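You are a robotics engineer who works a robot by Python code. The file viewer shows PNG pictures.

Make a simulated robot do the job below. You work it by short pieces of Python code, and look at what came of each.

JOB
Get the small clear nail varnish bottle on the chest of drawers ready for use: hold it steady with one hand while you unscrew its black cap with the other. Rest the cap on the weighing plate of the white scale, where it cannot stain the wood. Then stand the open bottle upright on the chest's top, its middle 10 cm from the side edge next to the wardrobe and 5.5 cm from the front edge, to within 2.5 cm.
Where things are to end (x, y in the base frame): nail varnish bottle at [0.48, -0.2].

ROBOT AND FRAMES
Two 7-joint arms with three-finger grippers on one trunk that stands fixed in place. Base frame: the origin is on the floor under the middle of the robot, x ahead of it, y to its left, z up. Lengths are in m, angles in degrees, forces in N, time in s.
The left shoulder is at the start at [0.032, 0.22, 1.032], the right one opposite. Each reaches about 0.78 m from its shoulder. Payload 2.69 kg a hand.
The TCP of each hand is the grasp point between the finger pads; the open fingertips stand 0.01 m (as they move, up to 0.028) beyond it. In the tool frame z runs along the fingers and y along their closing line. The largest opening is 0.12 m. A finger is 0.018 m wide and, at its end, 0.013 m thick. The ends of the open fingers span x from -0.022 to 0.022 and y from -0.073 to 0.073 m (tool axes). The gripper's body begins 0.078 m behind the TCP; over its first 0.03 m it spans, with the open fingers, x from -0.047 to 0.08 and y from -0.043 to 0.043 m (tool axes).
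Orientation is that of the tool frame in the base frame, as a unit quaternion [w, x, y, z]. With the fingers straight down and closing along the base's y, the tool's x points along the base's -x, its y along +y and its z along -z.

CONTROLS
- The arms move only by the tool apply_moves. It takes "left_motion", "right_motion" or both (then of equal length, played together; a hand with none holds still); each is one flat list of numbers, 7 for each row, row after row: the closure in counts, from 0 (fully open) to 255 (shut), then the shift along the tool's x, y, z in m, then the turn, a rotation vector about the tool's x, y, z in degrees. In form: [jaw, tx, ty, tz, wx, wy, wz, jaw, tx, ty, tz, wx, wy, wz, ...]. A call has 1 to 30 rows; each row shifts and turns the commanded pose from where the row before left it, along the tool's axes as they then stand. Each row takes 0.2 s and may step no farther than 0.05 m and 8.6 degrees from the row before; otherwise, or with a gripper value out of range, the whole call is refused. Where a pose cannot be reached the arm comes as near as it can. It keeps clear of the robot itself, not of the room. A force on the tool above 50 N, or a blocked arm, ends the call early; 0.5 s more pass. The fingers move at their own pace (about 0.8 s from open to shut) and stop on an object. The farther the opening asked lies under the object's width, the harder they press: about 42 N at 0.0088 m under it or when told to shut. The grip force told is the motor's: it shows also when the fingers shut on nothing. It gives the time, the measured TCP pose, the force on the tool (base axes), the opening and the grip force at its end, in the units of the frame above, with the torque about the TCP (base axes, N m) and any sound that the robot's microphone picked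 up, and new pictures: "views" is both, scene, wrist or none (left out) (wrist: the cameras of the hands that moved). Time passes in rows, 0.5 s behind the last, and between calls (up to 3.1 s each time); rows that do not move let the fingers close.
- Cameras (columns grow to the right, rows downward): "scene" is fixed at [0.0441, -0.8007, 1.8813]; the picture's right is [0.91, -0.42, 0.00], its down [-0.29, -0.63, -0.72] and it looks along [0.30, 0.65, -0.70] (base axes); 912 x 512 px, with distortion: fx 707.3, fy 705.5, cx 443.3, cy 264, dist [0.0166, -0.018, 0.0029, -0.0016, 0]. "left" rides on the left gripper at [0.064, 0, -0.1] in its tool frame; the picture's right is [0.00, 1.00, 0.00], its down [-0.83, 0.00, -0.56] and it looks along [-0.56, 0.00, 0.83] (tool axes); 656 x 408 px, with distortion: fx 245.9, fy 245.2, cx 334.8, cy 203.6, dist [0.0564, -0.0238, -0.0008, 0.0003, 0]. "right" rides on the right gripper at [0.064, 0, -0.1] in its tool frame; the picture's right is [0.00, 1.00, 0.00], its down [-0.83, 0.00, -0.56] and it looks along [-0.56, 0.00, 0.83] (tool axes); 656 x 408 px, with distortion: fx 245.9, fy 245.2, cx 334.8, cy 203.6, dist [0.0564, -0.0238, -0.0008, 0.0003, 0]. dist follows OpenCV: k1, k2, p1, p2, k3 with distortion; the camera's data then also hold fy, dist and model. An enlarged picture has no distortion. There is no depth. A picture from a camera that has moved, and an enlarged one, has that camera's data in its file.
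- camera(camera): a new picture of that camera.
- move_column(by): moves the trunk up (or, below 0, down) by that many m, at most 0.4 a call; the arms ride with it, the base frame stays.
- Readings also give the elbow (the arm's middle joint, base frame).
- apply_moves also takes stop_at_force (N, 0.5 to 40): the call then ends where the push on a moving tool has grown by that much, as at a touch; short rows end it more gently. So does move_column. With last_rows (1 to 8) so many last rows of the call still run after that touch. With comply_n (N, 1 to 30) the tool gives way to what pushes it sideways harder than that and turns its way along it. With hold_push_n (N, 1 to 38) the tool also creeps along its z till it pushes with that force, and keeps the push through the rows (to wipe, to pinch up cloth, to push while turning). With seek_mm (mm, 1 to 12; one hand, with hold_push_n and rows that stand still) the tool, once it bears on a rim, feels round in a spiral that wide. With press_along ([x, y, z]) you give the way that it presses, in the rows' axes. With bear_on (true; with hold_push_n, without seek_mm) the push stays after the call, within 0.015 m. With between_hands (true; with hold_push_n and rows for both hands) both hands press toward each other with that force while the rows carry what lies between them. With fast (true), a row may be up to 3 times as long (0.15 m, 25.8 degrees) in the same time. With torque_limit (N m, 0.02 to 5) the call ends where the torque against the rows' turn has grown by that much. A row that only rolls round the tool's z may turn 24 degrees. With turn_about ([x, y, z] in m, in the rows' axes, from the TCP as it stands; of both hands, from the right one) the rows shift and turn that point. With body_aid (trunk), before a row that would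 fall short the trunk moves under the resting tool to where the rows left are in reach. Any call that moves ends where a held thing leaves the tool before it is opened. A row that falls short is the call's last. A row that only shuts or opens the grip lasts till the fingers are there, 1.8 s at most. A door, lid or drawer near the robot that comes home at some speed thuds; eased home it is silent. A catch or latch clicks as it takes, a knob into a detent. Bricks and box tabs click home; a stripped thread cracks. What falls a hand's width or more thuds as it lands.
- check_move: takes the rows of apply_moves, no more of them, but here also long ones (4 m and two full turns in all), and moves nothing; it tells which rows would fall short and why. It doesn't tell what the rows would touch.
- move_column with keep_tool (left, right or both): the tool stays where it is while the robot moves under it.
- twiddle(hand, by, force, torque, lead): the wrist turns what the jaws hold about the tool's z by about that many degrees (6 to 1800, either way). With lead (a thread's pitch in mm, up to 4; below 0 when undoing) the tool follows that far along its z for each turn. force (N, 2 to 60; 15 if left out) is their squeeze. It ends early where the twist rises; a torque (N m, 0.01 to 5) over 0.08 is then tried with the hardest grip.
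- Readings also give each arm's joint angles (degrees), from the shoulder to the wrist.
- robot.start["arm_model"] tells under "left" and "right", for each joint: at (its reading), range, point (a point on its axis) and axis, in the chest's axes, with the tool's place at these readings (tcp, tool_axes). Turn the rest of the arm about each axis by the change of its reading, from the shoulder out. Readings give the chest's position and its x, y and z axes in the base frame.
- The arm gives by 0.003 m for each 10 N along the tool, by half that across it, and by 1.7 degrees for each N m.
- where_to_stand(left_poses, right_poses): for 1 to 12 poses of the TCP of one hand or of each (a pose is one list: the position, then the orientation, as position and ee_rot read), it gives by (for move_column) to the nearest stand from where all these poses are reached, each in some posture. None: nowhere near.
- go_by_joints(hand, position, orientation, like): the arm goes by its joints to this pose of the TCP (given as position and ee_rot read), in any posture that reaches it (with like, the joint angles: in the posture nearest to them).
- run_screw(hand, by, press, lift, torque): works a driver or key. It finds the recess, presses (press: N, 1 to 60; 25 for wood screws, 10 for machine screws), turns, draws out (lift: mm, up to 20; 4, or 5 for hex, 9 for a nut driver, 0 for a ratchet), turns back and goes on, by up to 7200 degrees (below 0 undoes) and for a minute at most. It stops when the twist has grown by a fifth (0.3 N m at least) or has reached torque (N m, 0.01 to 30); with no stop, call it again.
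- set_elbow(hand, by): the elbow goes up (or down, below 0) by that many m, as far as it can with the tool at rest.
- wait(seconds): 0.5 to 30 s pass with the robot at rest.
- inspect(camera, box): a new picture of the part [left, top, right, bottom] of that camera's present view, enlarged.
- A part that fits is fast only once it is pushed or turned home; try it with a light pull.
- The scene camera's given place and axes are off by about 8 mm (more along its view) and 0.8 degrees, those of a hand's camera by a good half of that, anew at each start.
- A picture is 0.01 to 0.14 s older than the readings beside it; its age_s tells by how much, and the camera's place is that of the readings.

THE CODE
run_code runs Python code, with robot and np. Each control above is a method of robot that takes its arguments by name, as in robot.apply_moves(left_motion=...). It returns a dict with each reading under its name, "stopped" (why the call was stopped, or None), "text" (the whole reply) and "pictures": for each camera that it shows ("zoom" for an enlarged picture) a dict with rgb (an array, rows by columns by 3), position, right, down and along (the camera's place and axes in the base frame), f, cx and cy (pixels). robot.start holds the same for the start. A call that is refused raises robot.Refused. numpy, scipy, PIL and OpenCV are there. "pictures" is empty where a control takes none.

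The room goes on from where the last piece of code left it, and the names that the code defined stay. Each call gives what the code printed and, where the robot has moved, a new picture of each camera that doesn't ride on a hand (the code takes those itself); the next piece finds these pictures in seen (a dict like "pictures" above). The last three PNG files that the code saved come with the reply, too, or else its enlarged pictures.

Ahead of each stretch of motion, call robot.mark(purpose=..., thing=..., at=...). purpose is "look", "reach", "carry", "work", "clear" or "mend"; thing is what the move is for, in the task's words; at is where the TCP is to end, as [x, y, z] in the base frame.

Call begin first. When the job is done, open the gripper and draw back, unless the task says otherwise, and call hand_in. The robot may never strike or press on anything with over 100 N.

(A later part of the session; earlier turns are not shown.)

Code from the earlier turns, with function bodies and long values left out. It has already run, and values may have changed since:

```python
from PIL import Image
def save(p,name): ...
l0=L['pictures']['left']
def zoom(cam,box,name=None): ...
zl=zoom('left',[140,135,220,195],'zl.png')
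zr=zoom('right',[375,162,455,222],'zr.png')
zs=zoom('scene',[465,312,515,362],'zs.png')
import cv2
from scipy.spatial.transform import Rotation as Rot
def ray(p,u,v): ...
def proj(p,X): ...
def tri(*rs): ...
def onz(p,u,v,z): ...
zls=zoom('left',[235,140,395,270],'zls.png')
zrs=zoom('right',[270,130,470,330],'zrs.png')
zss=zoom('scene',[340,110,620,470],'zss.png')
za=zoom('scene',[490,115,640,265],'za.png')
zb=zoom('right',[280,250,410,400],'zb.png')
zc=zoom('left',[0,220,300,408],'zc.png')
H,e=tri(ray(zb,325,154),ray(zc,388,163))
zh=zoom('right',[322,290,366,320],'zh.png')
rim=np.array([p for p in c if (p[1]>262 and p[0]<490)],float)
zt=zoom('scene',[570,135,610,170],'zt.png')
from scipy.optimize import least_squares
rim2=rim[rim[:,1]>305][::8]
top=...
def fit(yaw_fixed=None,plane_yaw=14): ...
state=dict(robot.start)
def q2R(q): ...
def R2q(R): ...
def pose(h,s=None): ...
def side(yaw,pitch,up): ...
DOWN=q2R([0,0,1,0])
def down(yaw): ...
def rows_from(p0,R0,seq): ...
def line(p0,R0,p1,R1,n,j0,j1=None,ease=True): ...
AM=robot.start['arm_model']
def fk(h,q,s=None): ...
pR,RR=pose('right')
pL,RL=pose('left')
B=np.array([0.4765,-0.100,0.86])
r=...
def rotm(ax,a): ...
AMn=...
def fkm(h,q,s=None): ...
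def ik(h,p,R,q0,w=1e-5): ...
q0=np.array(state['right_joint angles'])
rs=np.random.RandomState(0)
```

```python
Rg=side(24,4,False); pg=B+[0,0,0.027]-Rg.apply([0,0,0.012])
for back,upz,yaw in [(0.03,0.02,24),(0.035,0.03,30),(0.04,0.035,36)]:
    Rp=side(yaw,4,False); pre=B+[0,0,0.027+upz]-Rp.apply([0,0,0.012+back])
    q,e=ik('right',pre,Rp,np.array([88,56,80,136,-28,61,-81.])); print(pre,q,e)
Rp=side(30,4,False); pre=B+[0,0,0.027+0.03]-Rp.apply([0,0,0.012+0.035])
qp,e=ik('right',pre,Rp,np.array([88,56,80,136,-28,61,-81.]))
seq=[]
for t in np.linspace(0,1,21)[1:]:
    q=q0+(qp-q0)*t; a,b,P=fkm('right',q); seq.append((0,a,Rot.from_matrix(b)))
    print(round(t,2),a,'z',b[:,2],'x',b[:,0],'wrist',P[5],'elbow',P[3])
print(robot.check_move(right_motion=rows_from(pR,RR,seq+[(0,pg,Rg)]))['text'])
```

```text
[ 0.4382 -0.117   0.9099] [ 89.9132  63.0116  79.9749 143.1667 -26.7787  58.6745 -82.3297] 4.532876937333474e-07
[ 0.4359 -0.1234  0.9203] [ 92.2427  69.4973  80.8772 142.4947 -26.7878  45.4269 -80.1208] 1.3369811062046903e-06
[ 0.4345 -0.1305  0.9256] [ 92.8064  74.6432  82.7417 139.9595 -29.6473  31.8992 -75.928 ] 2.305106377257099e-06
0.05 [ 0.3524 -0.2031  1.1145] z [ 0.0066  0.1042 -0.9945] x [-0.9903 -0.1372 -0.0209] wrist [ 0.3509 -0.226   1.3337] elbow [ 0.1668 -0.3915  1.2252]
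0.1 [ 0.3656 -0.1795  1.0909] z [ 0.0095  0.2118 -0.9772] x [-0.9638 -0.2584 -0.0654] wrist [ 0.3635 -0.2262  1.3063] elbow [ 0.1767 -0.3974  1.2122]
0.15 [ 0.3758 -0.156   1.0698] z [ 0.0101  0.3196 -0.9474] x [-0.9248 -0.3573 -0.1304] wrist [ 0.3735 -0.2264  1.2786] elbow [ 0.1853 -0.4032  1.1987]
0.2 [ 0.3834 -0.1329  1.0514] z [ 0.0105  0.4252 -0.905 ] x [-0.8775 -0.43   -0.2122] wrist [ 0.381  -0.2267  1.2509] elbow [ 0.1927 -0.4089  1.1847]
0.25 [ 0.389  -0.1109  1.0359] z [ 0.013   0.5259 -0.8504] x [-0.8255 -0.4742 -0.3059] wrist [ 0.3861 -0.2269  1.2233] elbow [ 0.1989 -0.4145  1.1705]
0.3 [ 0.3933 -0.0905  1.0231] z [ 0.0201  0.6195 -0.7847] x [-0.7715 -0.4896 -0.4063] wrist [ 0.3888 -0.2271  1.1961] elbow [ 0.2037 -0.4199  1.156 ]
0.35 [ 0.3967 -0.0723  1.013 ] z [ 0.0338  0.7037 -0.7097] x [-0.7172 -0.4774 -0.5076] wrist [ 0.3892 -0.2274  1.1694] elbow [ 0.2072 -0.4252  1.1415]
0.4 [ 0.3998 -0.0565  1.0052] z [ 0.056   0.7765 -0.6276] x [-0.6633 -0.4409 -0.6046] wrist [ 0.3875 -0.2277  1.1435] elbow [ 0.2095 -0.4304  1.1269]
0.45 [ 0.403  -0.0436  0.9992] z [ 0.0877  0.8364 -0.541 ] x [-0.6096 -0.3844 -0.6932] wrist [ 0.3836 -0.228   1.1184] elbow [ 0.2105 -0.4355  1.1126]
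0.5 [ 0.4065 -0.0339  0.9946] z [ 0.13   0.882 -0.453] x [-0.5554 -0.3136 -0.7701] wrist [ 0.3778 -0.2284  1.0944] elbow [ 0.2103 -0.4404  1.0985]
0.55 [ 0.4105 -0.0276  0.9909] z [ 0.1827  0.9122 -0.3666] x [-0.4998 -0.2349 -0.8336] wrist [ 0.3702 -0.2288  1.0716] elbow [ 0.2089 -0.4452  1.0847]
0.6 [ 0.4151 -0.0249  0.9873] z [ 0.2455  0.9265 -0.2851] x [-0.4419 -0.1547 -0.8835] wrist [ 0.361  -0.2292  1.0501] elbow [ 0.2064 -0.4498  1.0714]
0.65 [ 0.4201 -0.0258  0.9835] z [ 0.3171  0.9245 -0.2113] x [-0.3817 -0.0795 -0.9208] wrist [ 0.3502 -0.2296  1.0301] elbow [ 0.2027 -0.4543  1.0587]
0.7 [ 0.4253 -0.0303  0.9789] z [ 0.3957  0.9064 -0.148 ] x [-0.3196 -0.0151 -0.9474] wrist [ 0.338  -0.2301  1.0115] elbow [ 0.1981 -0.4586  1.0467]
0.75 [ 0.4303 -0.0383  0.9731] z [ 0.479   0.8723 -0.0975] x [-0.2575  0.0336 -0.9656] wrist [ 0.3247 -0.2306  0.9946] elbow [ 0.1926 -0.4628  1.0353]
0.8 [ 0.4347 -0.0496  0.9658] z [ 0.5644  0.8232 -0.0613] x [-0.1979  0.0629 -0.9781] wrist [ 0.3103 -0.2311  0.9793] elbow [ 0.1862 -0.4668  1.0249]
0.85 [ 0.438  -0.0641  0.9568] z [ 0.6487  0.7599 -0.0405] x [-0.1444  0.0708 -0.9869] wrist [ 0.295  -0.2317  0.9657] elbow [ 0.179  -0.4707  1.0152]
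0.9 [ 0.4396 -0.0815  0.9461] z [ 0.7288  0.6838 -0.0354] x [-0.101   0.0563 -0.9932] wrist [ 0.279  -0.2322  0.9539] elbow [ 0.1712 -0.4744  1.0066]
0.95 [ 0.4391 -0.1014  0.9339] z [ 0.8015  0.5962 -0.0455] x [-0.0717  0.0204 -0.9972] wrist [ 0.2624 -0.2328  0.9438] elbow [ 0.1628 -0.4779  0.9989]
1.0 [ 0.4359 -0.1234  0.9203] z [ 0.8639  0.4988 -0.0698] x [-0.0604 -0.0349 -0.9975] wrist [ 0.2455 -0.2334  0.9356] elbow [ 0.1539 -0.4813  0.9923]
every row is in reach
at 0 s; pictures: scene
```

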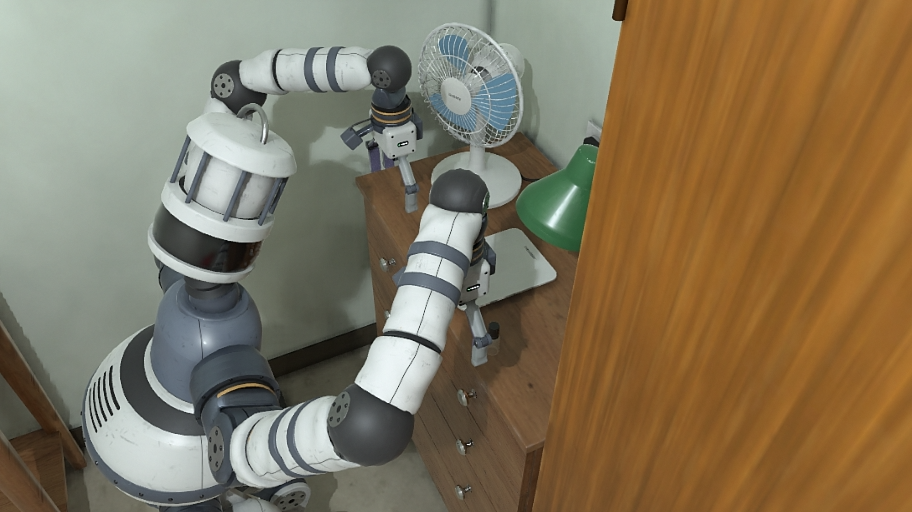

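```python
def boxpts(x,y,z,n=5):
    return np.array([[a,b,c] for a in np.linspace(*x,n) for b in np.linspace(*y,n) for c in np.linspace(*z,n+3)])
def handpts(op):
    return dict(f=np.vstack([boxpts((-.023,.023),(s*op/2,s*(op/2+.016)),(-.078,.026)) for s in(-1,1)]),
                b=boxpts((-.047,.047),(-.043,.043),(-.17,-.078)),c=boxpts((.047,.092),(-.022,.022),(-.14,-.085)))
def clear(p,R,op,Bp):
    out={}
    for k,P in handpts(op).items():
        W=R.apply(P)+p
        d=np.linalg.norm(np.maximum(np.maximum(np.array([0.425,-0.30,0])-W,W-np.array([0.9,0.5,0.86])),0),axis=1).min()
        rad=np.maximum(np.linalg.norm(W[:,:2]-Bp[:2],axis=1)-0.011,0); dz=np.maximum(W[:,2]-Bp[2]-0.074,0)
        out[k]=(round(d,3),round(np.hypot(rad,dz).min(),3))
    return ' '.join(f'{k}:{v[0]:.3f}/{v[1]:.3f}' for k,v in out.items())
SH=np.array([0.032,-0.22,1.032])
Rp=side(33,5,False); pre=B+[0,0,0.027+0.022]-Rp.apply([0,0,0.012+0.04])
seq=[]; n=16
for i in range(1,n+1):
    t=i/n; s=0.4*t+0.6*(3*t*t-2*t**3)
    pitch=90+(5-90)*s; yaw=33*s+24*np.sin(np.pi*s**1.15)
    p=pR+(pre-pR)*s+np.array([0.022,0.012,0])*np.sin(np.pi*s)
    R=side(yaw,pitch,False); jaw=100*min(1,t*1.4); seq.append((jaw,p,R))
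    print(i,p,round(yaw),round(pitch),round(np.linalg.norm(p-R.apply([0,0,0.2204])-SH),3),clear(p,R,0.08,B))
rows=rows_from(pR,RR,seq); A=np.array(rows).reshape(-1,7)
print(np.linalg.norm(A[:,1:4],axis=1).max(),np.linalg.norm(A[:,4:],axis=1).max())
print(robot.check_move(right_motion=rows_from(pR,RR,seq+[(100,pg,Rg),(100,pg+[-0.028,0.058,0.015],Rg),(100,pg+[0.004,-0.1,0.0],side(18,4,False))]))['text'])
print(clear(pg,Rg,0.08,B))
```

```text
1 [ 0.3412 -0.2237  1.1328] 2 87 0.439 f:0.254/0.212 b:0.355/0.300 c:0.380/0.347
2 [ 0.3485 -0.2177  1.1228] 6 84 0.426 f:0.244/0.200 b:0.347/0.292 c:0.366/0.335
3 [ 0.3573 -0.2103  1.1105] 11 79 0.409 f:0.231/0.187 b:0.335/0.282 c:0.348/0.321
4 [ 0.3673 -0.2019  1.0961] 17 74 0.39 f:0.212/0.172 b:0.317/0.271 c:0.326/0.303
5 [ 0.3778 -0.1929  1.0802] 24 68 0.368 f:0.191/0.156 b:0.291/0.258 c:0.300/0.284
6 [ 0.3882 -0.1836  1.063 ] 30 61 0.347 f:0.170/0.140 b:0.262/0.243 c:0.267/0.262
7 [ 0.3979 -0.1746  1.0451] 36 54 0.326 f:0.151/0.123 b:0.232/0.225 c:0.231/0.239
8 [ 0.4065 -0.1662  1.0268] 40 48 0.307 f:0.132/0.105 b:0.201/0.204 c:0.195/0.216
9 [ 0.4136 -0.1585  1.0084] 43 41 0.291 f:0.114/0.088 b:0.170/0.183 c:0.160/0.194
10 [ 0.4193 -0.1516  0.9905] 44 34 0.275 f:0.097/0.069 b:0.141/0.165 c:0.128/0.175
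11 [ 0.4236 -0.1457  0.9734] 44 27 0.261 f:0.081/0.055 b:0.114/0.149 c:0.101/0.160
12 [ 0.4268 -0.1407  0.9574] 42 21 0.249 f:0.066/0.046 b:0.090/0.136 c:0.080/0.150
13 [ 0.4291 -0.1365  0.9431] 39 16 0.241 f:0.054/0.041 b:0.070/0.127 c:0.067/0.143
14 [ 0.4309 -0.133   0.9307] 37 11 0.237 f:0.043/0.037 b:0.054/0.122 c:0.061/0.138
15 [ 0.4322 -0.1302  0.9207] 35 8 0.238 f:0.034/0.036 b:0.045/0.119 c:0.057/0.133
16 [ 0.4331 -0.1282  0.9135] 33 5 0.24 f:0.028/0.036 b:0.040/0.117 c:0.055/0.130
0.02229954024507393 9.024513419455962
right hand would fall short: row 15, 16, 17, 18, 19 (row 15: joint 3, 4, 5 at its end (1 is at the shoulder); short by 0.003 m and 1.0 degrees; another posture of the arm reaches the last pose; with body_aid the robot looks for a place from which the rows are in reach)
f:0.003/0.029 b:0.016/0.076 c:0.031/0.089
at 0 s; pictures: scene
```

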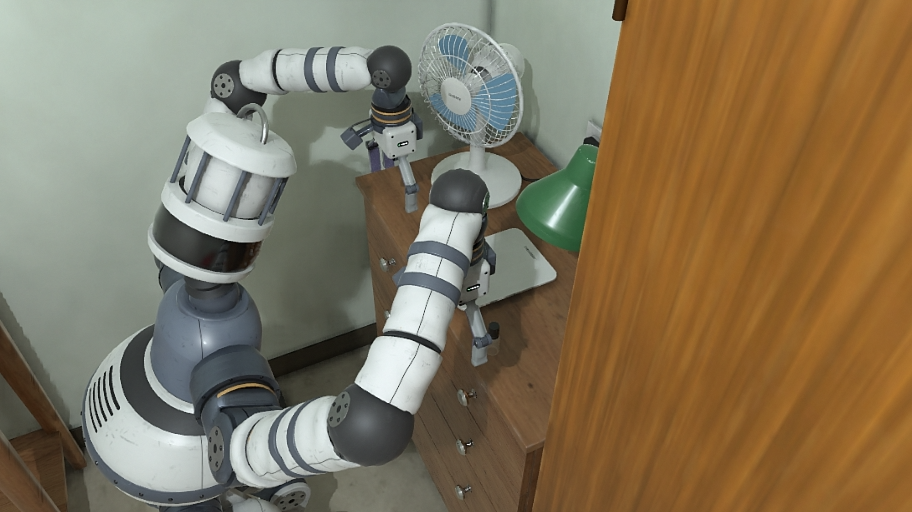

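```python
def clearn(p,R,op,Bp):
    W=R.apply(np.vstack(list(handpts(op).values())))+p
    d=np.linalg.norm(np.maximum(np.maximum(np.array([0.425,-0.30,0])-W,W-np.array([0.9,0.5,0.86])),0),axis=1).min()
    rad=np.maximum(np.linalg.norm(W[:,:2]-Bp[:2],axis=1)-0.011,0); dz=np.maximum(W[:,2]-Bp[2]-0.074,0)
    return d,np.hypot(rad,dz).min()
for yaw,pitch,back,upz in [(36,6,0.045,0.03),(42,8,0.06,0.035),(48,10,0.075,0.04),(45,15,0.06,0.04)]:
  for like in ([60,54,111,136,-24,53,-99],[88,56,80,136,-28,61,-81.],[120,45,45,136,-30,70,-55.],[140,20,19,136,-25,87,-30.]):
    Rp=side(yaw,pitch,False); pre=B+[0,0,0.027+upz]-Rp.apply([0,0,0.012+back])
    qp,e=ik('right',pre,Rp,np.array(like,float))
    cl=[];ps=[]
    for t in np.linspace(0,1,31):
        a,b,P=fkm('right',q0+(qp-q0)*t); cl.append(clearn(a,Rot.from_matrix(b),0.12,B)); ps.append(a)
    ps=np.array(ps)
    print(yaw,pre,qp.round(0),round(e,4),np.min(cl,0),'len',round(np.linalg.norm(np.diff(ps,axis=0),axis=1).sum(),3),'ymax',ps[:,1].max().round(3),'elb',P[3])
```

```text
36 [ 0.4306 -0.1333  0.923 ] [ 65.  75. 114. 141. -14.  29. -95.] 0.0 [0.0374 0.0031] len 0.405 ymax -0.029 elb [ 0.1138 -0.4924  0.9703]
36 [ 0.4306 -0.1333  0.923 ] [ 94.  76.  82. 141. -25.  31. -79.] 0.0 [0.0374 0.    ] len 0.362 ymax -0.05 elb [ 0.1268 -0.4937  1.0044]
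36 [ 0.4306 -0.1333  0.923 ] [133.  69.  38. 141. -39.  39. -58.] 0.0 [0.0374 0.    ] len 0.321 ymax -0.084 elb [ 0.1519 -0.4832  1.064 ]
36 [ 0.4306 -0.1333  0.923 ] [155.  25.  -0. 141. -50.  74. -17.] 0.0 [0.     0.0195] len 0.393 ymax -0.076 elb [ 0.2334 -0.3436  1.2029]
42 [ 0.4235 -0.1477  0.932 ] [ 70.  81. 113. 139.  -6.  15. -97.] 0.0 [0.0456 0.0118] len 0.368 ymax -0.056 elb [ 0.093  -0.5024  0.9976]
42 [ 0.4235 -0.1477  0.932 ] [ 98.  82.  83. 139. -20.  16. -81.] 0.0 [0.0456 0.    ] len 0.327 ymax -0.075 elb [ 0.0985 -0.5028  1.0162]
42 [ 0.4235 -0.1477  0.932 ] [134.  79.  44. 139. -38.  19. -61.] 0.0 [0.0445 0.0128] len 0.281 ymax -0.113 elb [ 0.1086 -0.5003  1.0468]
42 [ 0.4235 -0.1477  0.932 ] [160.  22. -10. 139. -62.  73.  -5.] 0.0 [0.     0.0271] len 0.394 ymax -0.112 elb [ 0.2184 -0.3312  1.2268]
48 [ 0.4192 -0.1637  0.9421] [ 120.   86.   65.  135.    2.    1. -100.] 0.0001 [0.0548 0.0273] len 0.3 ymax -0.1 elb [ 0.0802 -0.5069  1.0299]
48 [ 0.4192 -0.1637  0.9421] [125.  86.  60. 135. -16.   1. -82.] 0.0 [0.0549 0.017 ] len 0.275 ymax -0.114 elb [ 0.0806 -0.5068  1.0317]
48 [ 0.4192 -0.1637  0.9421] [131.  85.  54. 135. -37.   2. -61.] 0.0 [0.0521 0.0319] len 0.253 ymax -0.136 elb [ 0.0813 -0.5067  1.0345]
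48 [ 0.4192 -0.1637  0.9421] [163.  15. -19. 135. -73.  77.   7.] 0.0 [0.004 0.   ] len 0.418 ymax -0.141 elb [ 0.2147 -0.3046  1.2432]
45 [ 0.4273 -0.1492  0.9456] [  87.   82.  105.  137.   48.   16. -143.] 0.0 [0.0567 0.0544] len 0.477 ymax -0.052 elb [ 0.0986 -0.5026  1.014 ]
45 [ 0.4273 -0.1492  0.9456] [ 146.   79.   42.  137.   12.   11. -103.] 0.0 [0.0567 0.0347] len 0.313 ymax -0.09 elb [ 0.1052 -0.4999  1.0621]
45 [ 0.4273 -0.1492  0.9456] [162.  72.  23. 137. -27.  12. -60.] 0.0 [0.0567 0.0356] len 0.249 ymax -0.129 elb [ 0.112  -0.492   1.0972]
45 [ 0.4273 -0.1492  0.9456] [168.  16. -13. 137. -67.  64.   7.] 0.0 [0.0182 0.0112] len 0.372 ymax -0.131 elb [ 0.1935 -0.3049  1.2597]
at 0 s; pictures: none, as the robot has not moved
```

```python
Rp=side(43,8,False); pre=B+[0,0,0.027+0.033]-Rp.apply([0,0,0.012+0.066])
qp,e=ik('right',pre,Rp,np.array([130,80,48,139,-37,18,-62.]))
cl=[]
for t in np.linspace(0,1,31):
    a,b,P=fkm('right',q0+(qp-q0)*t); cl.append(clearn(a,Rot.from_matrix(b),0.12,B)+(-P[3][0],))
print(pre,qp,e,np.min(cl,0))
assert np.min(cl,0)[0]>0.03 and np.min(cl,0)[1]>0.012
def upd(r,show=True):
    state.update({k:v for k,v in r.items() if k!='pictures'})
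    if show: print(r['text'])
    return r
robot.mark(purpose='reach',thing='nail varnish bottle',at=[float(x) for x in pg])
r=upd(robot.go_by_joints(hand='right',position=[float(x) for x in pre],orientation=R2q(Rp),like=[float(x) for x in qp]))
r1=robot.camera(camera='right')['pictures']['right']; save(r1,'r1.png')
l1=robot.camera(camera='left')['pictures']['left']; save(l1,'l1.png')
st1=dict(state)
```

```text
[ 0.42   -0.1527  0.9309] [130.3179  81.6091  48.4732 138.3164 -38.6588  15.7305 -61.1905] 5.346155827314157e-07 [ 0.0419  0.0143 -0.1695]
time: 2.7
left_position: [0.3881, 0.1173, 1.1225]
left_ee_rot: [0.0, 0.0, 1.0, 0.0]
left_force: [0.1, 0.5, -0.2]
left_torque: [-0.01, 0.02, -0.01]
left_grip_width: 0.1203
left_gripper_force: 0.1
left_joint angles: [168.4, 17.1, 56.0, 73.1, -34.3, -100.2, 43.1]
left_elbow: [0.1878, 0.2824, 1.2699]
right_position: [0.4207, -0.1528, 0.931]
right_ee_rot: [0.612, -0.274, 0.701, 0.241]
right_force: [0.2, 0.2, 0.0]
right_torque: [-0.03, -0.01, 0.01]
right_grip_width: 0.12
right_gripper_force: 0.0
right_joint angles: [130.9, 81.2, 47.6, 138.6, -38.8, 16.6, -60.9]
right_elbow: [0.101, -0.5069, 1.0372]
trunk travel left (down, up): [-0.396, 0.041]
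chest position: [0.0132, 0.0019, 1.0375]
chest axes: [[0.9501, 0.0, -0.312], [0.0, 1.0, 0.0], [0.312, 0.0, 0.9501]]
at 3 s; pictures: scene, r1.png, l1.png
```

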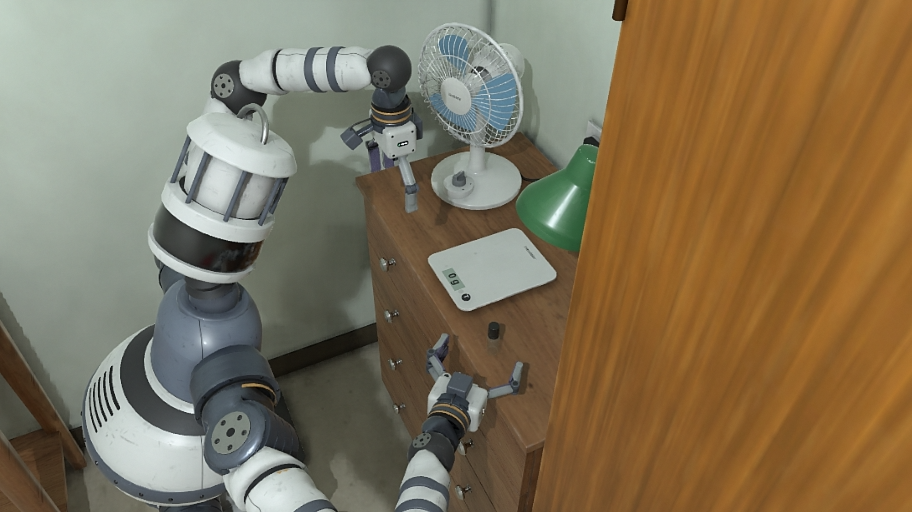

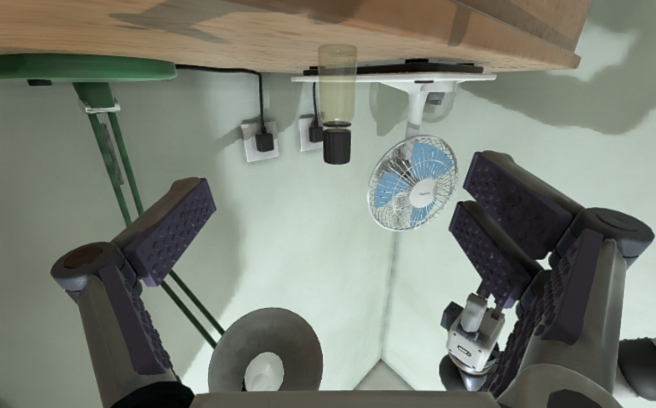

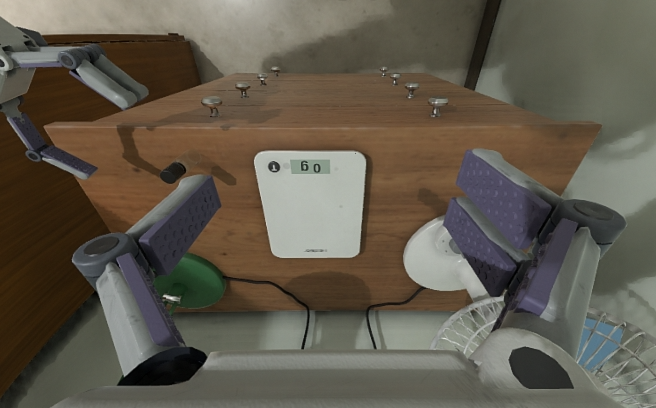

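```python
zb1=zoom('right',[290,35,390,175],'zb1.png')
zf1=zoom('right',[120,140,560,330],'zf1.png')
zs1=zoom('scene',[420,310,540,400],'zs1.png')
for z in (zb1,zf1,zs1): print({k:v for k,v in z.items() if k!='rgb'}, z['rgb'].shape)
p,R=pose('right')
print('cam in tool',R.inv().apply(r1['position']-p),R.inv().apply([r1['right'],r1['down'],r1['along']]))
x,e,C,ax=fit(None,14)
print('shade',tri(ray(r1,266,368),(za['position'],(C-za['position'])/np.linalg.norm(C-za['position']))))
```

```text
{'position': array([ 0.3417, -0.2256,  0.8792]), 'right': array([-0.6801,  0.7332, -0.0023]), 'down': array([-0.3208, -0.2948,  0.9001]), 'along': array([0.6593, 0.6128, 0.4357]), 'f': 739.7, 'cx': 312.4, 'cy': 497.5, 'age_s': 0.047} (412, 656, 3)
{'position': array([ 0.3417, -0.2256,  0.8792]), 'right': array([-0.6801,  0.7332, -0.0023]), 'down': array([-0.3208, -0.2948,  0.9001]), 'along': array([0.6593, 0.6128, 0.4357]), 'f': 377.3, 'cx': 320.7, 'cy': 158.3, 'age_s': 0.047} (412, 656, 3)
{'position': array([ 0.0441, -0.8007,  1.8813]), 'right': array([ 0.9056, -0.4242,  0.    ]), 'down': array([-0.2949, -0.6296, -0.7188]), 'along': array([ 0.3049,  0.6509, -0.6952]), 'f': 4036.8, 'cx': 246.3, 'cy': -262.7, 'age_s': 0.103} (514, 912, 3)
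cam in tool [ 0.0657  0.0002 -0.0995] [[ 0.0048  1.0001  0.0002]
 [-0.8336  0.0041 -0.5523]
 [-0.5524  0.0024  0.8336]]
shade (array([ 0.5377, -0.1544,  1.2017]), [0.0041, 0.0041])
at 3 s; pictures: zb1.png, zf1.png, zs1.png
```

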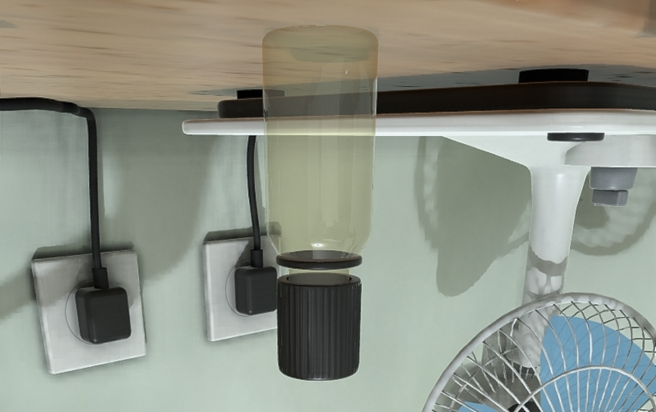

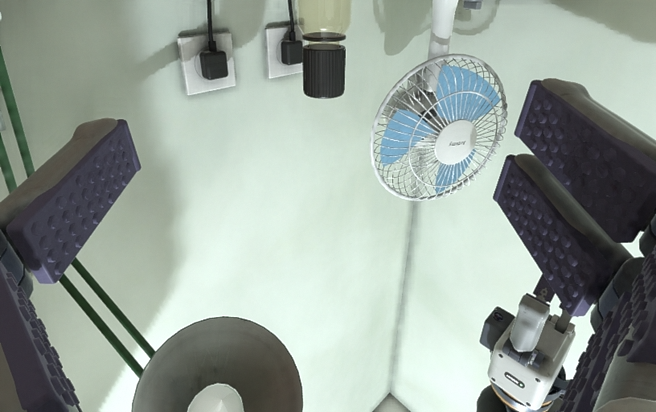

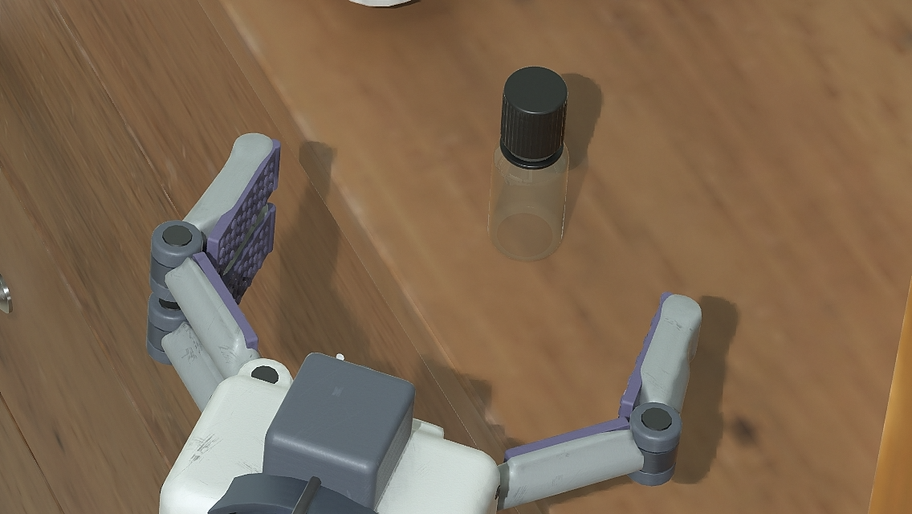

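```python
fr_a=zoom('right',[160,165,230,225]); fr_b=zoom('right',[430,140,500,245])
fl_a=zoom('left',[165,163,235,223]); fl_b=zoom('left',[425,137,495,242])
def grid(imgs,name,cols=2):
    h,w=imgs[0].shape[:2]; rows_=(len(imgs)+cols-1)//cols
    G=np.zeros((h*rows_,w*cols,3),np.uint8)
    for i,m in enumerate(imgs): G[i//cols*h:(i//cols+1)*h,i%cols*w:(i%cols+1)*w]=m
    Image.fromarray(G).save(name)
def overlay(z,X,col=(255,0,0),gam=0.7):
    im=(255*(z['rgb']/255.)**gam).astype(np.uint8).copy()
    for u,v in proj(z,X):
        if abs(u)<5000 and abs(v)<5000: cv2.drawMarker(im,(int(round(u)),int(round(v))),col,cv2.MARKER_CROSS,7,1)
    return im
TP=np.array([[.009,-.06,.01],[-.009,-.06,.01],[.022,.06,.01],[.004,.06,.01],[-.004,.06,.01],[-.022,.06,.01]])
ims=[]
for h,zz in(('right',(fr_a,fr_b)),('left',(fl_a,fl_b))):
    p,R=pose(h)
    for z in zz:
        ims.append(overlay(z,R.apply(TP)+p)); print(h,proj(z,R.apply(TP)+p).round(0).tolist(),z['f'])
grid(ims[:2],'g1.png');grid(ims[2:],'g2.png')
```

```text
right [[440.0, 78.0], [501.0, 284.0], [2154.0, -86.0], [2084.0, 145.0], [2056.0, 236.0], [1999.0, 421.0]] 1698.8
right [[-656.0, 142.0], [-621.0, 260.0], [323.0, 49.0], [283.0, 181.0], [267.0, 233.0], [235.0, 338.0]] 970.8
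left [[391.0, 65.0], [456.0, 272.0], [2102.0, -115.0], [2035.0, 119.0], [2008.0, 212.0], [1954.0, 398.0]] 1698.8
left [[-646.0, 139.0], [-609.0, 257.0], [332.0, 36.0], [293.0, 170.0], [278.0, 223.0], [248.0, 329.0]] 970.8
at 3 s; pictures: g1.png, g2.png
```

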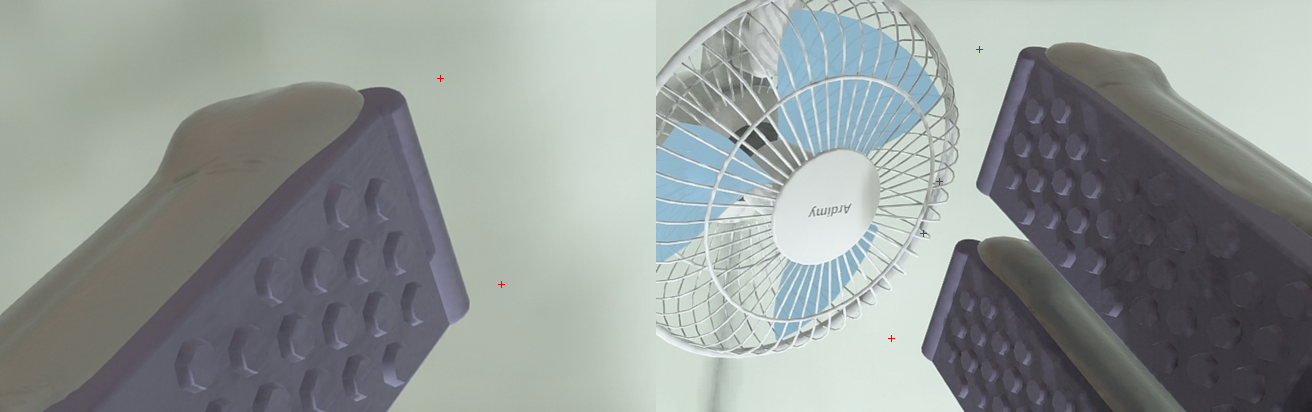

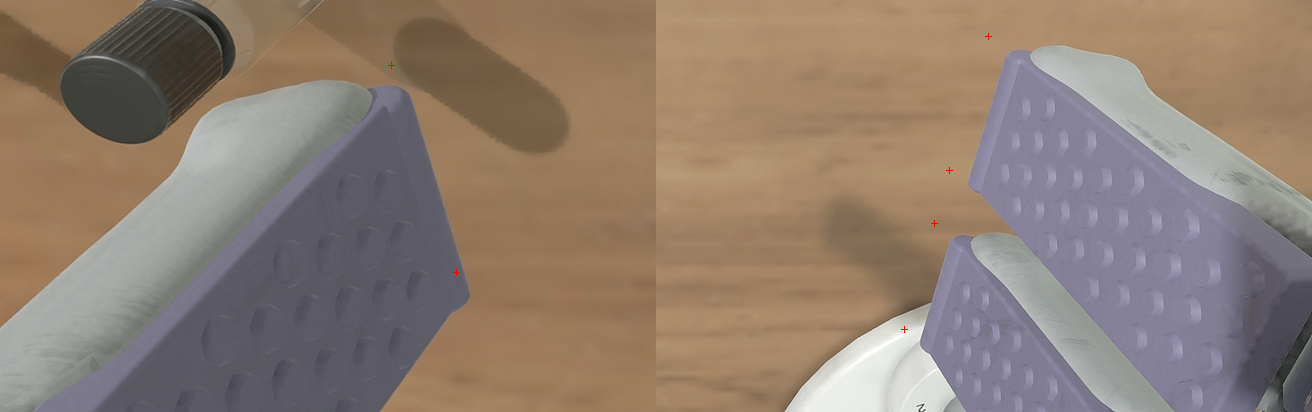

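```python
zl1=zoom('left',[60,75,220,190],'zl1.png')
zs2=zoom('scene',[340,130,570,320],'zs2.png')
zr2=zoom('right',[280,40,600,125],'zr2.png')
```

```text
at 3 s; pictures: zl1.png, zs2.png, zr2.png
```

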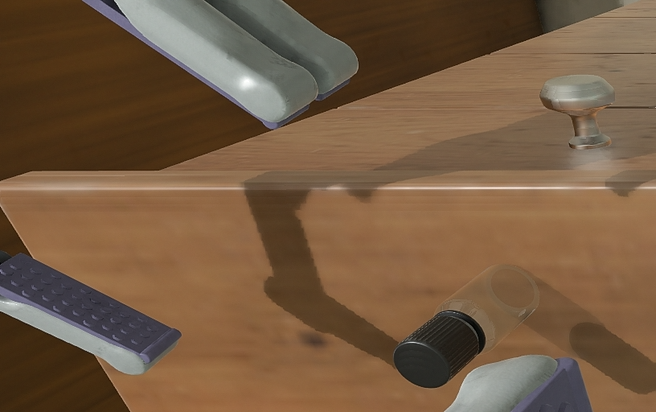

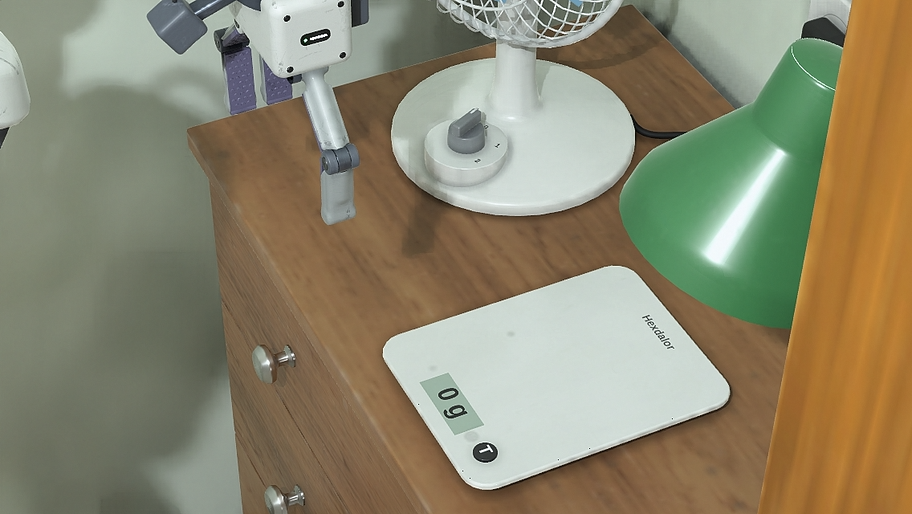

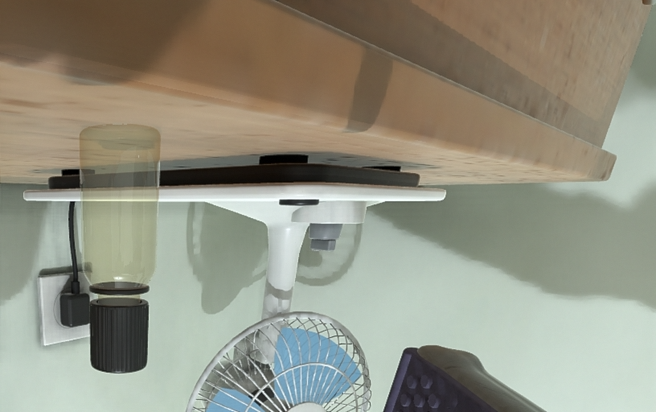

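```python
st0=robot.start
# observations: (camera, picture, u, v, point name, sigma in base px)
OBS=[]
def ob(name,*lst):
    for it in lst: OBS.append((it[0],it[1],it[2],it[3],name,it[4] if len(it)>4 else 0.5))
ob('CT',('left',zl,241,291),('right',zr,367,282),('scene',zs,497,141),('scene',zs1,535,90),('left',zl1,421,364),('right',zb1,319,372))
ob('FT',('left',zl,416,146),('right',zr,284,126),('scene',zs,481,400),('scene',zs1,526,232),('right',zb1,321,34))
ob('HG',('right',zb,325,154),('left',zc,388,163),('right',r1,102,109,1))
ob('TB',('left',zls,198,85),('scene',zs2,485,452),('right',zr2,299,204),('right',zb1,576,139))
for i,(a,b) in enumerate(zip([(248,61),(375,61),(375,107),(252,107),(409,211)],[(455,435),(420,382),(449,373),(484,426),(511,334)])): ob('D%d'%i,('left',zls,*a),('scene',zs2,*b))
ob('KN',('left',zl,36,241),('right',zrs,291,128),('scene',zs1,743,431),('left',zl1,313,340))
ob('FL',('left',l0,601,126,1),('scene',zs2,187,130,1),('right',zr2,609,180,1))
ob('FR',('left',l0,44,127,1),('right',zrs,165,54,1),('scene',zss,525,483,1))
# finger points: (hand,state,index)
def F(h,s,i): return (h,id(s),i,s)
for i,uv in enumerate([(402,88),(472,314)]): ob(F('right',st1,i),('right',fr_a,*uv))
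for i,uv in enumerate([(365,47),(318,192),(302,240),(264,356)]): ob(F('right',st1,i+2),('right',fr_b,*uv))
for i,uv in enumerate([(406,87),(472,302)]): ob(F('left',st1,i),('left',fl_a,*uv))
for i,uv in enumerate([(353,51),(311,189),(297,235),(262,350)]): ob(F('left',st1,i+2),('left',fl_b,*uv))
for i,uv in [(5,(280,142)),(4,(277,189)),(3,(275,205)),(2,(272,250)),(1,(663,293))]: ob(F('right',st1,i),('scene',zs1,*uv,0.7))
for i,uv in [(1,(148,368)),(0,(182,333)),(5,(272,130))]: ob(F('right',st1,i),('left',zl1,*uv,1))
for i,uv in [(2,(230,115)),(3,(257,109)),(4,(266,105)),(5,(293,98))]: ob(F('left',st1,i),('scene',zs2,*uv,0.8))
CI={'left':0,'right':1,'scene':2}; F0={'left':246,'right':246,'scene':707}
def corr(p,c,cal=None):
    cal=CAL if cal is None else cal
    e=cal[CI[c]]; M=np.stack([p['right'],p['down'],p['along']],1); M2=M@Rot.from_rotvec(e[3:]).as_matrix()
    o=dict(p); o.update(position=p['position']+M@e[:3],right=M2[:,0],down=M2[:,1],along=M2[:,2]); return o
def tips(g):
    hw,xc,y,z=g; return np.array([[hw,-y,z],[-hw,-y,z],[xc+hw,y,z],[xc-hw,y,z],[-xc+hw,y,z],[-xc-hw,y,z]])
def BA():
    names=sorted({o[4] for o in OBS if isinstance(o[4],str)})
    X0=[tri(*[ray(o[1],o[2],o[3]) for o in OBS if isinstance(o[4],str) and o[4]==n])[0] for n in names]
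    pre_=[]
    for c,p,u,v,n,s in OBS:
        M=np.stack([p['right'],p['down'],p['along']],1); pre_.append((M,M.T@ray(p,u,v)[1]))
    def res(x):
        cal=x[:18].reshape(3,6); g=x[18:22]; X=dict(zip(names,x[22:].reshape(-1,3))); T=tips(g); out=[]
        Rs=[Rot.from_rotvec(e[3:]).as_matrix() for e in cal]
        for (c,p,u,v,n,s),(M,d) in zip(OBS,pre_):
            if isinstance(n,str): P=X[n]
            else:
                a,R=pose(n[0],n[3]); P=a+R.apply(T[n[2]])
            e=cal[CI[c]]; w=Rs[CI[c]].T@(M.T@(P-p['position'])-e[:3]); w/=np.linalg.norm(w)
            out+=list((w-d)*F0[c]/s)
        out+=list((cal/np.array([[.003]*3+[.005]*3]*2+[[.005,.005,.008]+[.009]*3])).ravel())
        out+=list((g-[.009,.013,.061,.01])/[.0005,.0005,.0015,.0015])
        out+=list((X['CT']-X['FT'])[:2]/.0003)+[(X[k][2]-X['KN'][2])/.001 for k in('FL','FR')]+[(X['FT'][2]-0.0007-X['KN'][2])/.0007]+[(X['D%d'%i][2]-X['D0'][2])/.0003 for i in range(1,5)]
        return np.array(out)
    s=least_squares(res,np.r_[np.zeros(18),.009,.013,.061,.01,np.ravel(X0)],loss='soft_l1',x_scale=0.003)
    cov=np.linalg.inv(s.jac.T@s.jac); sd=np.sqrt(np.diag(cov))
    print('rms',np.sqrt(np.mean(s.fun**2)),'max',np.abs(s.fun).max()); print(s.x[:18].reshape(3,6)); print(s.x[18:22])
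    for n,X,d in zip(names,s.x[22:].reshape(-1,3),sd[22:].reshape(-1,3)): print(n,X,d)
    return s.x[:18].reshape(3,6),dict(zip(names,s.x[22:].reshape(-1,3)))
CAL,PT=BA()
zc1=corr(zb1,'right'); Bx=PT['CT'][:2]
def atr(p,u,v,Bx,off=0):
    o,d=ray(p,u,v); t=((Bx-o[:2])@d[:2])/(d[:2]@d[:2])-off/np.linalg.norm(d[:2]); X=o+d*t
    return round(X[2],4),round(float(np.linalg.norm(X[:2]-Bx)),4)
for n,uv in dict(footL=(262,42),footR=(379,42),shL=(268,228),shR=(371,230),ringL=(276,259),ringR=(362,261),capbL=(277,279),capbR=(361,281),captL=(279,369),captR=(358,370)).items(): print(n,atr(zc1,*uv,Bx))
print('front foot',atr(zc1,321,25,Bx,0.0095),'front top',atr(zc1,319,380,Bx,0.009))
```

```text
rms 0.37633453149619406 max 1.7144863917845545
[[-0.0028 -0.001  -0.0014  0.0018  0.0067 -0.0021]
 [-0.0019 -0.0001  0.0045  0.0053  0.0056  0.0023]
 [ 0.001  -0.0006  0.0003 -0.0046  0.0028  0.0038]]
[0.0095 0.0131 0.0607 0.0085]
CT [ 0.4754 -0.1005  0.9319] [0.0005 0.0006 0.0005]
D0 [0.4725 0.0506 0.8783] [0.0009 0.0008 0.0011]
D1 [0.4727 0.1109 0.8783] [0.001  0.0009 0.0011]
D2 [0.4968 0.1106 0.8782] [0.001  0.0009 0.0011]
D3 [0.4964 0.0501 0.8783] [0.001  0.0009 0.0011]
D4 [0.5586 0.1283 0.8783] [0.0012 0.001  0.0011]
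FL [0.431  0.4995 0.8595] [0.0019 0.0038 0.0013]
FR [ 0.4337 -0.3007  0.8592] [0.0016 0.0018 0.0014]
FT [ 0.4755 -0.1004  0.8606] [0.0006 0.0006 0.0006]
HG [ 0.757  -0.2066  0.9104] [0.0025 0.0015 0.0017]
KN [ 0.5    -0.1973  0.8598] [0.0009 0.001  0.0008]
TB [0.4845 0.0254 0.8793] [0.0006 0.0008 0.0006]
footL (np.float64(0.862), 0.0121)
footR (np.float64(0.862), 0.0121)
shL (np.float64(0.8983), 0.0117)
shR (np.float64(0.8986), 0.0118)
ringL (np.float64(0.9051), 0.01)
ringR (np.float64(0.9054), 0.0099)
capbL (np.float64(0.9096), 0.0099)
capbR (np.float64(0.91), 0.0099)
captL (np.float64(0.9312), 0.0098)
captR (np.float64(0.9313), 0.0098)
front foot (np.float64(0.8601), 0.0095) front top (np.float64(0.9314), 0.009)
at 3 s; pictures: none, as the robot has not moved
```

```python
B=np.array([0.4755,-0.1005,0.860])
GH=0.0260; GD=0.011
def hold_pose(Bp,yaw,pitch=3,back=0,up=0):
    R=side(yaw,pitch,False); return Bp+[0,0,GH+up]-R.apply([0,0,GD+back]),R
p0,R0=pose('right'); seq=[]; n=9
for i in range(1,n+1):
    t=i/n; s=0.4*t+0.6*(3*t*t-2*t**3)
    p,R=hold_pose(B,43+(24-43)*s,8+(3-8)*s,0.066*(1-s),0.034*(1-s)); seq.append((135*t,p,R))
    print(p,round(np.linalg.norm(p-R.apply([0,0,0.2204])-SH),3),clear(p,R,0.12*(1-135*t/255),B))
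rows=rows_from(p0,R0,seq)
ck=robot.check_move(right_motion=rows_from(p0,R0,seq+[(200,*hold_pose(np.array([0.448,-0.042,0.875]),28)),(200,*hold_pose(np.array([0.483,-0.2,0.875]),20))]))['text']; print(ck)
assert 'every row' in ck
r=upd(robot.apply_moves(right_motion=rows,stop_at_force=10,views='wrist'))
r2=r['pictures']['right']; save(r2,'r2.png')
zs3=zoom('scene',[450,305,540,375],'zs3.png')
zl3=zoom('left',[90,100,230,200],'zl3.png')
```

```text
[ 0.4218 -0.1485  0.9275] 0.25 f:0.041/0.061 b:0.048/0.138 c:0.059/0.152
[ 0.4251 -0.1426  0.9227] 0.248 f:0.037/0.054 b:0.044/0.131 c:0.057/0.145
[ 0.4298 -0.1355  0.9168] 0.246 f:0.031/0.046 b:0.040/0.122 c:0.055/0.136
[ 0.4357 -0.1282  0.9104] 0.247 f:0.025/0.039 b:0.034/0.113 c:0.051/0.127
[ 0.4424 -0.1213  0.9041] 0.25 f:0.019/0.033 b:0.029/0.104 c:0.046/0.117
[ 0.4494 -0.1153  0.8982] 0.255 f:0.013/0.028 b:0.025/0.095 c:0.042/0.107
[ 0.4561 -0.1104  0.8931] 0.26 f:0.008/0.024 b:0.021/0.086 c:0.037/0.099
[ 0.4617 -0.107   0.8891] 0.266 f:0.005/0.021 b:0.018/0.080 c:0.033/0.092
[ 0.4655 -0.105   0.8866] 0.269 f:0.002/0.017 b:0.015/0.076 c:0.030/0.087
every row is in reach
time: 6.3
left_position: [0.3882, 0.1173, 1.1223]
left_ee_rot: [0.0, 0.0, 1.0, 0.0]
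left_force: [-1.1, -0.5, 0.0]
left_torque: [0.01, 0.02, 0.02]
left_grip_width: 0.1203
left_gripper_force: 0.0
left_joint angles: [168.4, 17.1, 55.9, 73.1, -34.3, -100.2, 43.1]
left_elbow: [0.1878, 0.2824, 1.2699]
right_position: [0.4651, -0.107, 0.8846]
right_ee_rot: [0.672, -0.155, 0.709, 0.145]
right_force: [0.1, -0.3, 0.5]
right_torque: [0.0, -0.01, 0.06]
right_grip_width: 0.0561
right_gripper_force: 0.0
right_joint angles: [112.3, 50.8, 51.0, 134.7, -34.1, 66.0, -62.4]
right_elbow: [0.2352, -0.4331, 1.029]
right joints allow a turn about the tool's z of: [300.0, -180.0]
trunk travel left (down, up): [-0.396, 0.041]
chest position: [0.0133, 0.0019, 1.0375]
chest axes: [[0.95, -0.0001, -0.3123], [0.0, 1.0, -0.0001], [0.3123, 0.0, 0.95]]
at 6 s; pictures: scene, r2.png, zs3.png, zl3.png
```

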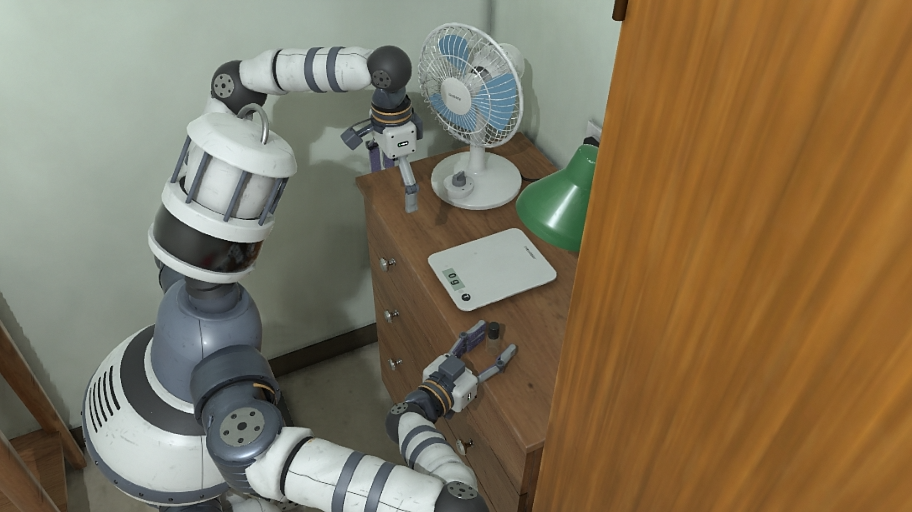

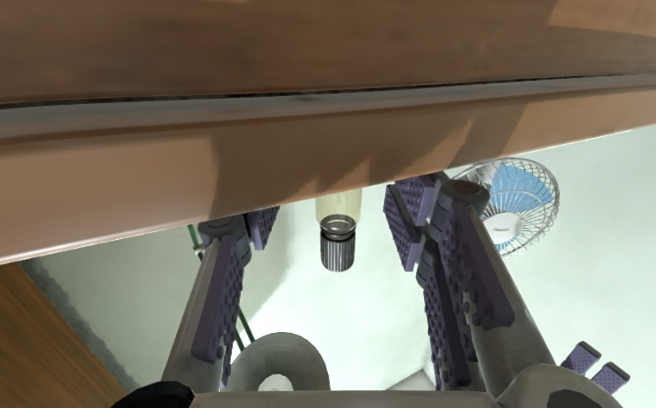

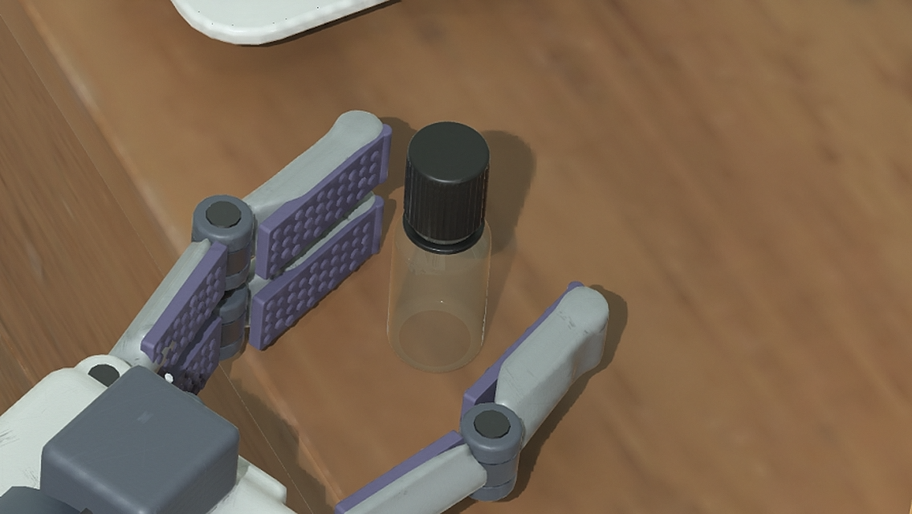

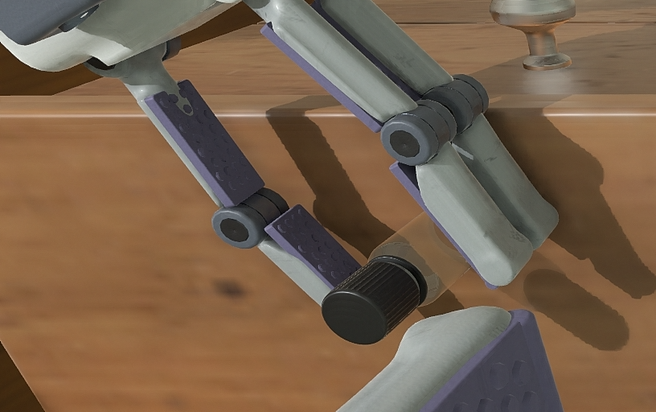

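```python
p0,R0=pose('right')
X,e=tri(ray(corr(zs3,'scene'),391,124),ray(corr(zl3,'left'),491,288)); print('tip in tool',R0.inv().apply(X-p0),e)
X,e=tri(ray(corr(zs3,'scene'),448,153),ray(corr(zl3,'left'),354,317)); print('cap top',X,R0.inv().apply(X-p0),e)
print('axes',R0.as_matrix())
print(R0.inv().apply(B+[0,0,0.025]-p0))
rows=[]
for j,dy,dx in[(160,0.0008,-0.0004),(180,0.0008,-0.0004),(195,0,0),(205,0,0),(215,0,0),(228,0,0),(228,0,0)]:
    rows+=[j,dx,dy,0,0,0,0]
r=upd(robot.apply_moves(right_motion=rows,views='wrist'))
r3=r['pictures']['right']; save(r3,'r3.png')
zs4=zoom('scene',[450,305,540,375],'zs4.png')
zl4=zoom('left',[110,120,230,200],'zl4.png')
st_grasp=dict(state)
```

```text
tip in tool [-0.0238  0.0302  0.0262] [0.0005, 0.0005]
cap top [ 0.4752 -0.1004  0.9313] [-0.0473  0.0017  0.0094] [0.0001, 0.0001]
axes [[-0.0481 -0.415   0.9086]
 [-0.0249  0.9098  0.4142]
 [-0.9985 -0.0027 -0.0541]]
[-0.0011  0.0016  0.0121]
time: 8.1
left_position: [0.3881, 0.1173, 1.1224]
left_ee_rot: [0.0, 0.0, 1.0, 0.0]
left_force: [-0.6, 0.6, 0.0]
left_mean force: [-0.3, 0.17, -0.21]
left_torque: [0.01, -0.02, 0.01]
left_grip_width: 0.1203
left_gripper_force: 0.1
left_joint angles: [168.4, 17.1, 55.9, 73.1, -34.3, -100.2, 43.1]
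left_elbow: [0.1878, 0.2824, 1.2699]
right_position: [0.4633, -0.104, 0.8854]
right_ee_rot: [0.672, -0.154, 0.709, 0.145]
right_force: [0.2, -0.4, 0.4]
right_mean force: [-0.06, -0.15, 0.21]
right_torque: [0.01, 0.02, -0.01]
right_grip_width: 0.0233
right_gripper_force: 38.8
right_joint angles: [112.3, 50.3, 51.1, 135.0, -33.6, 66.7, -62.7]
right_elbow: [0.2366, -0.43, 1.0281]
right joints allow a turn about the tool's z of: [300.0, -180.0]
trunk travel left (down, up): [-0.396, 0.041]
chest position: [0.0132, 0.0019, 1.0375]
chest axes: [[0.9501, 0.0, -0.3121], [0.0, 1.0, 0.0], [0.3121, 0.0, 0.9501]]
at 8 s; pictures: scene, r3.png, zs4.png, zl4.png
```

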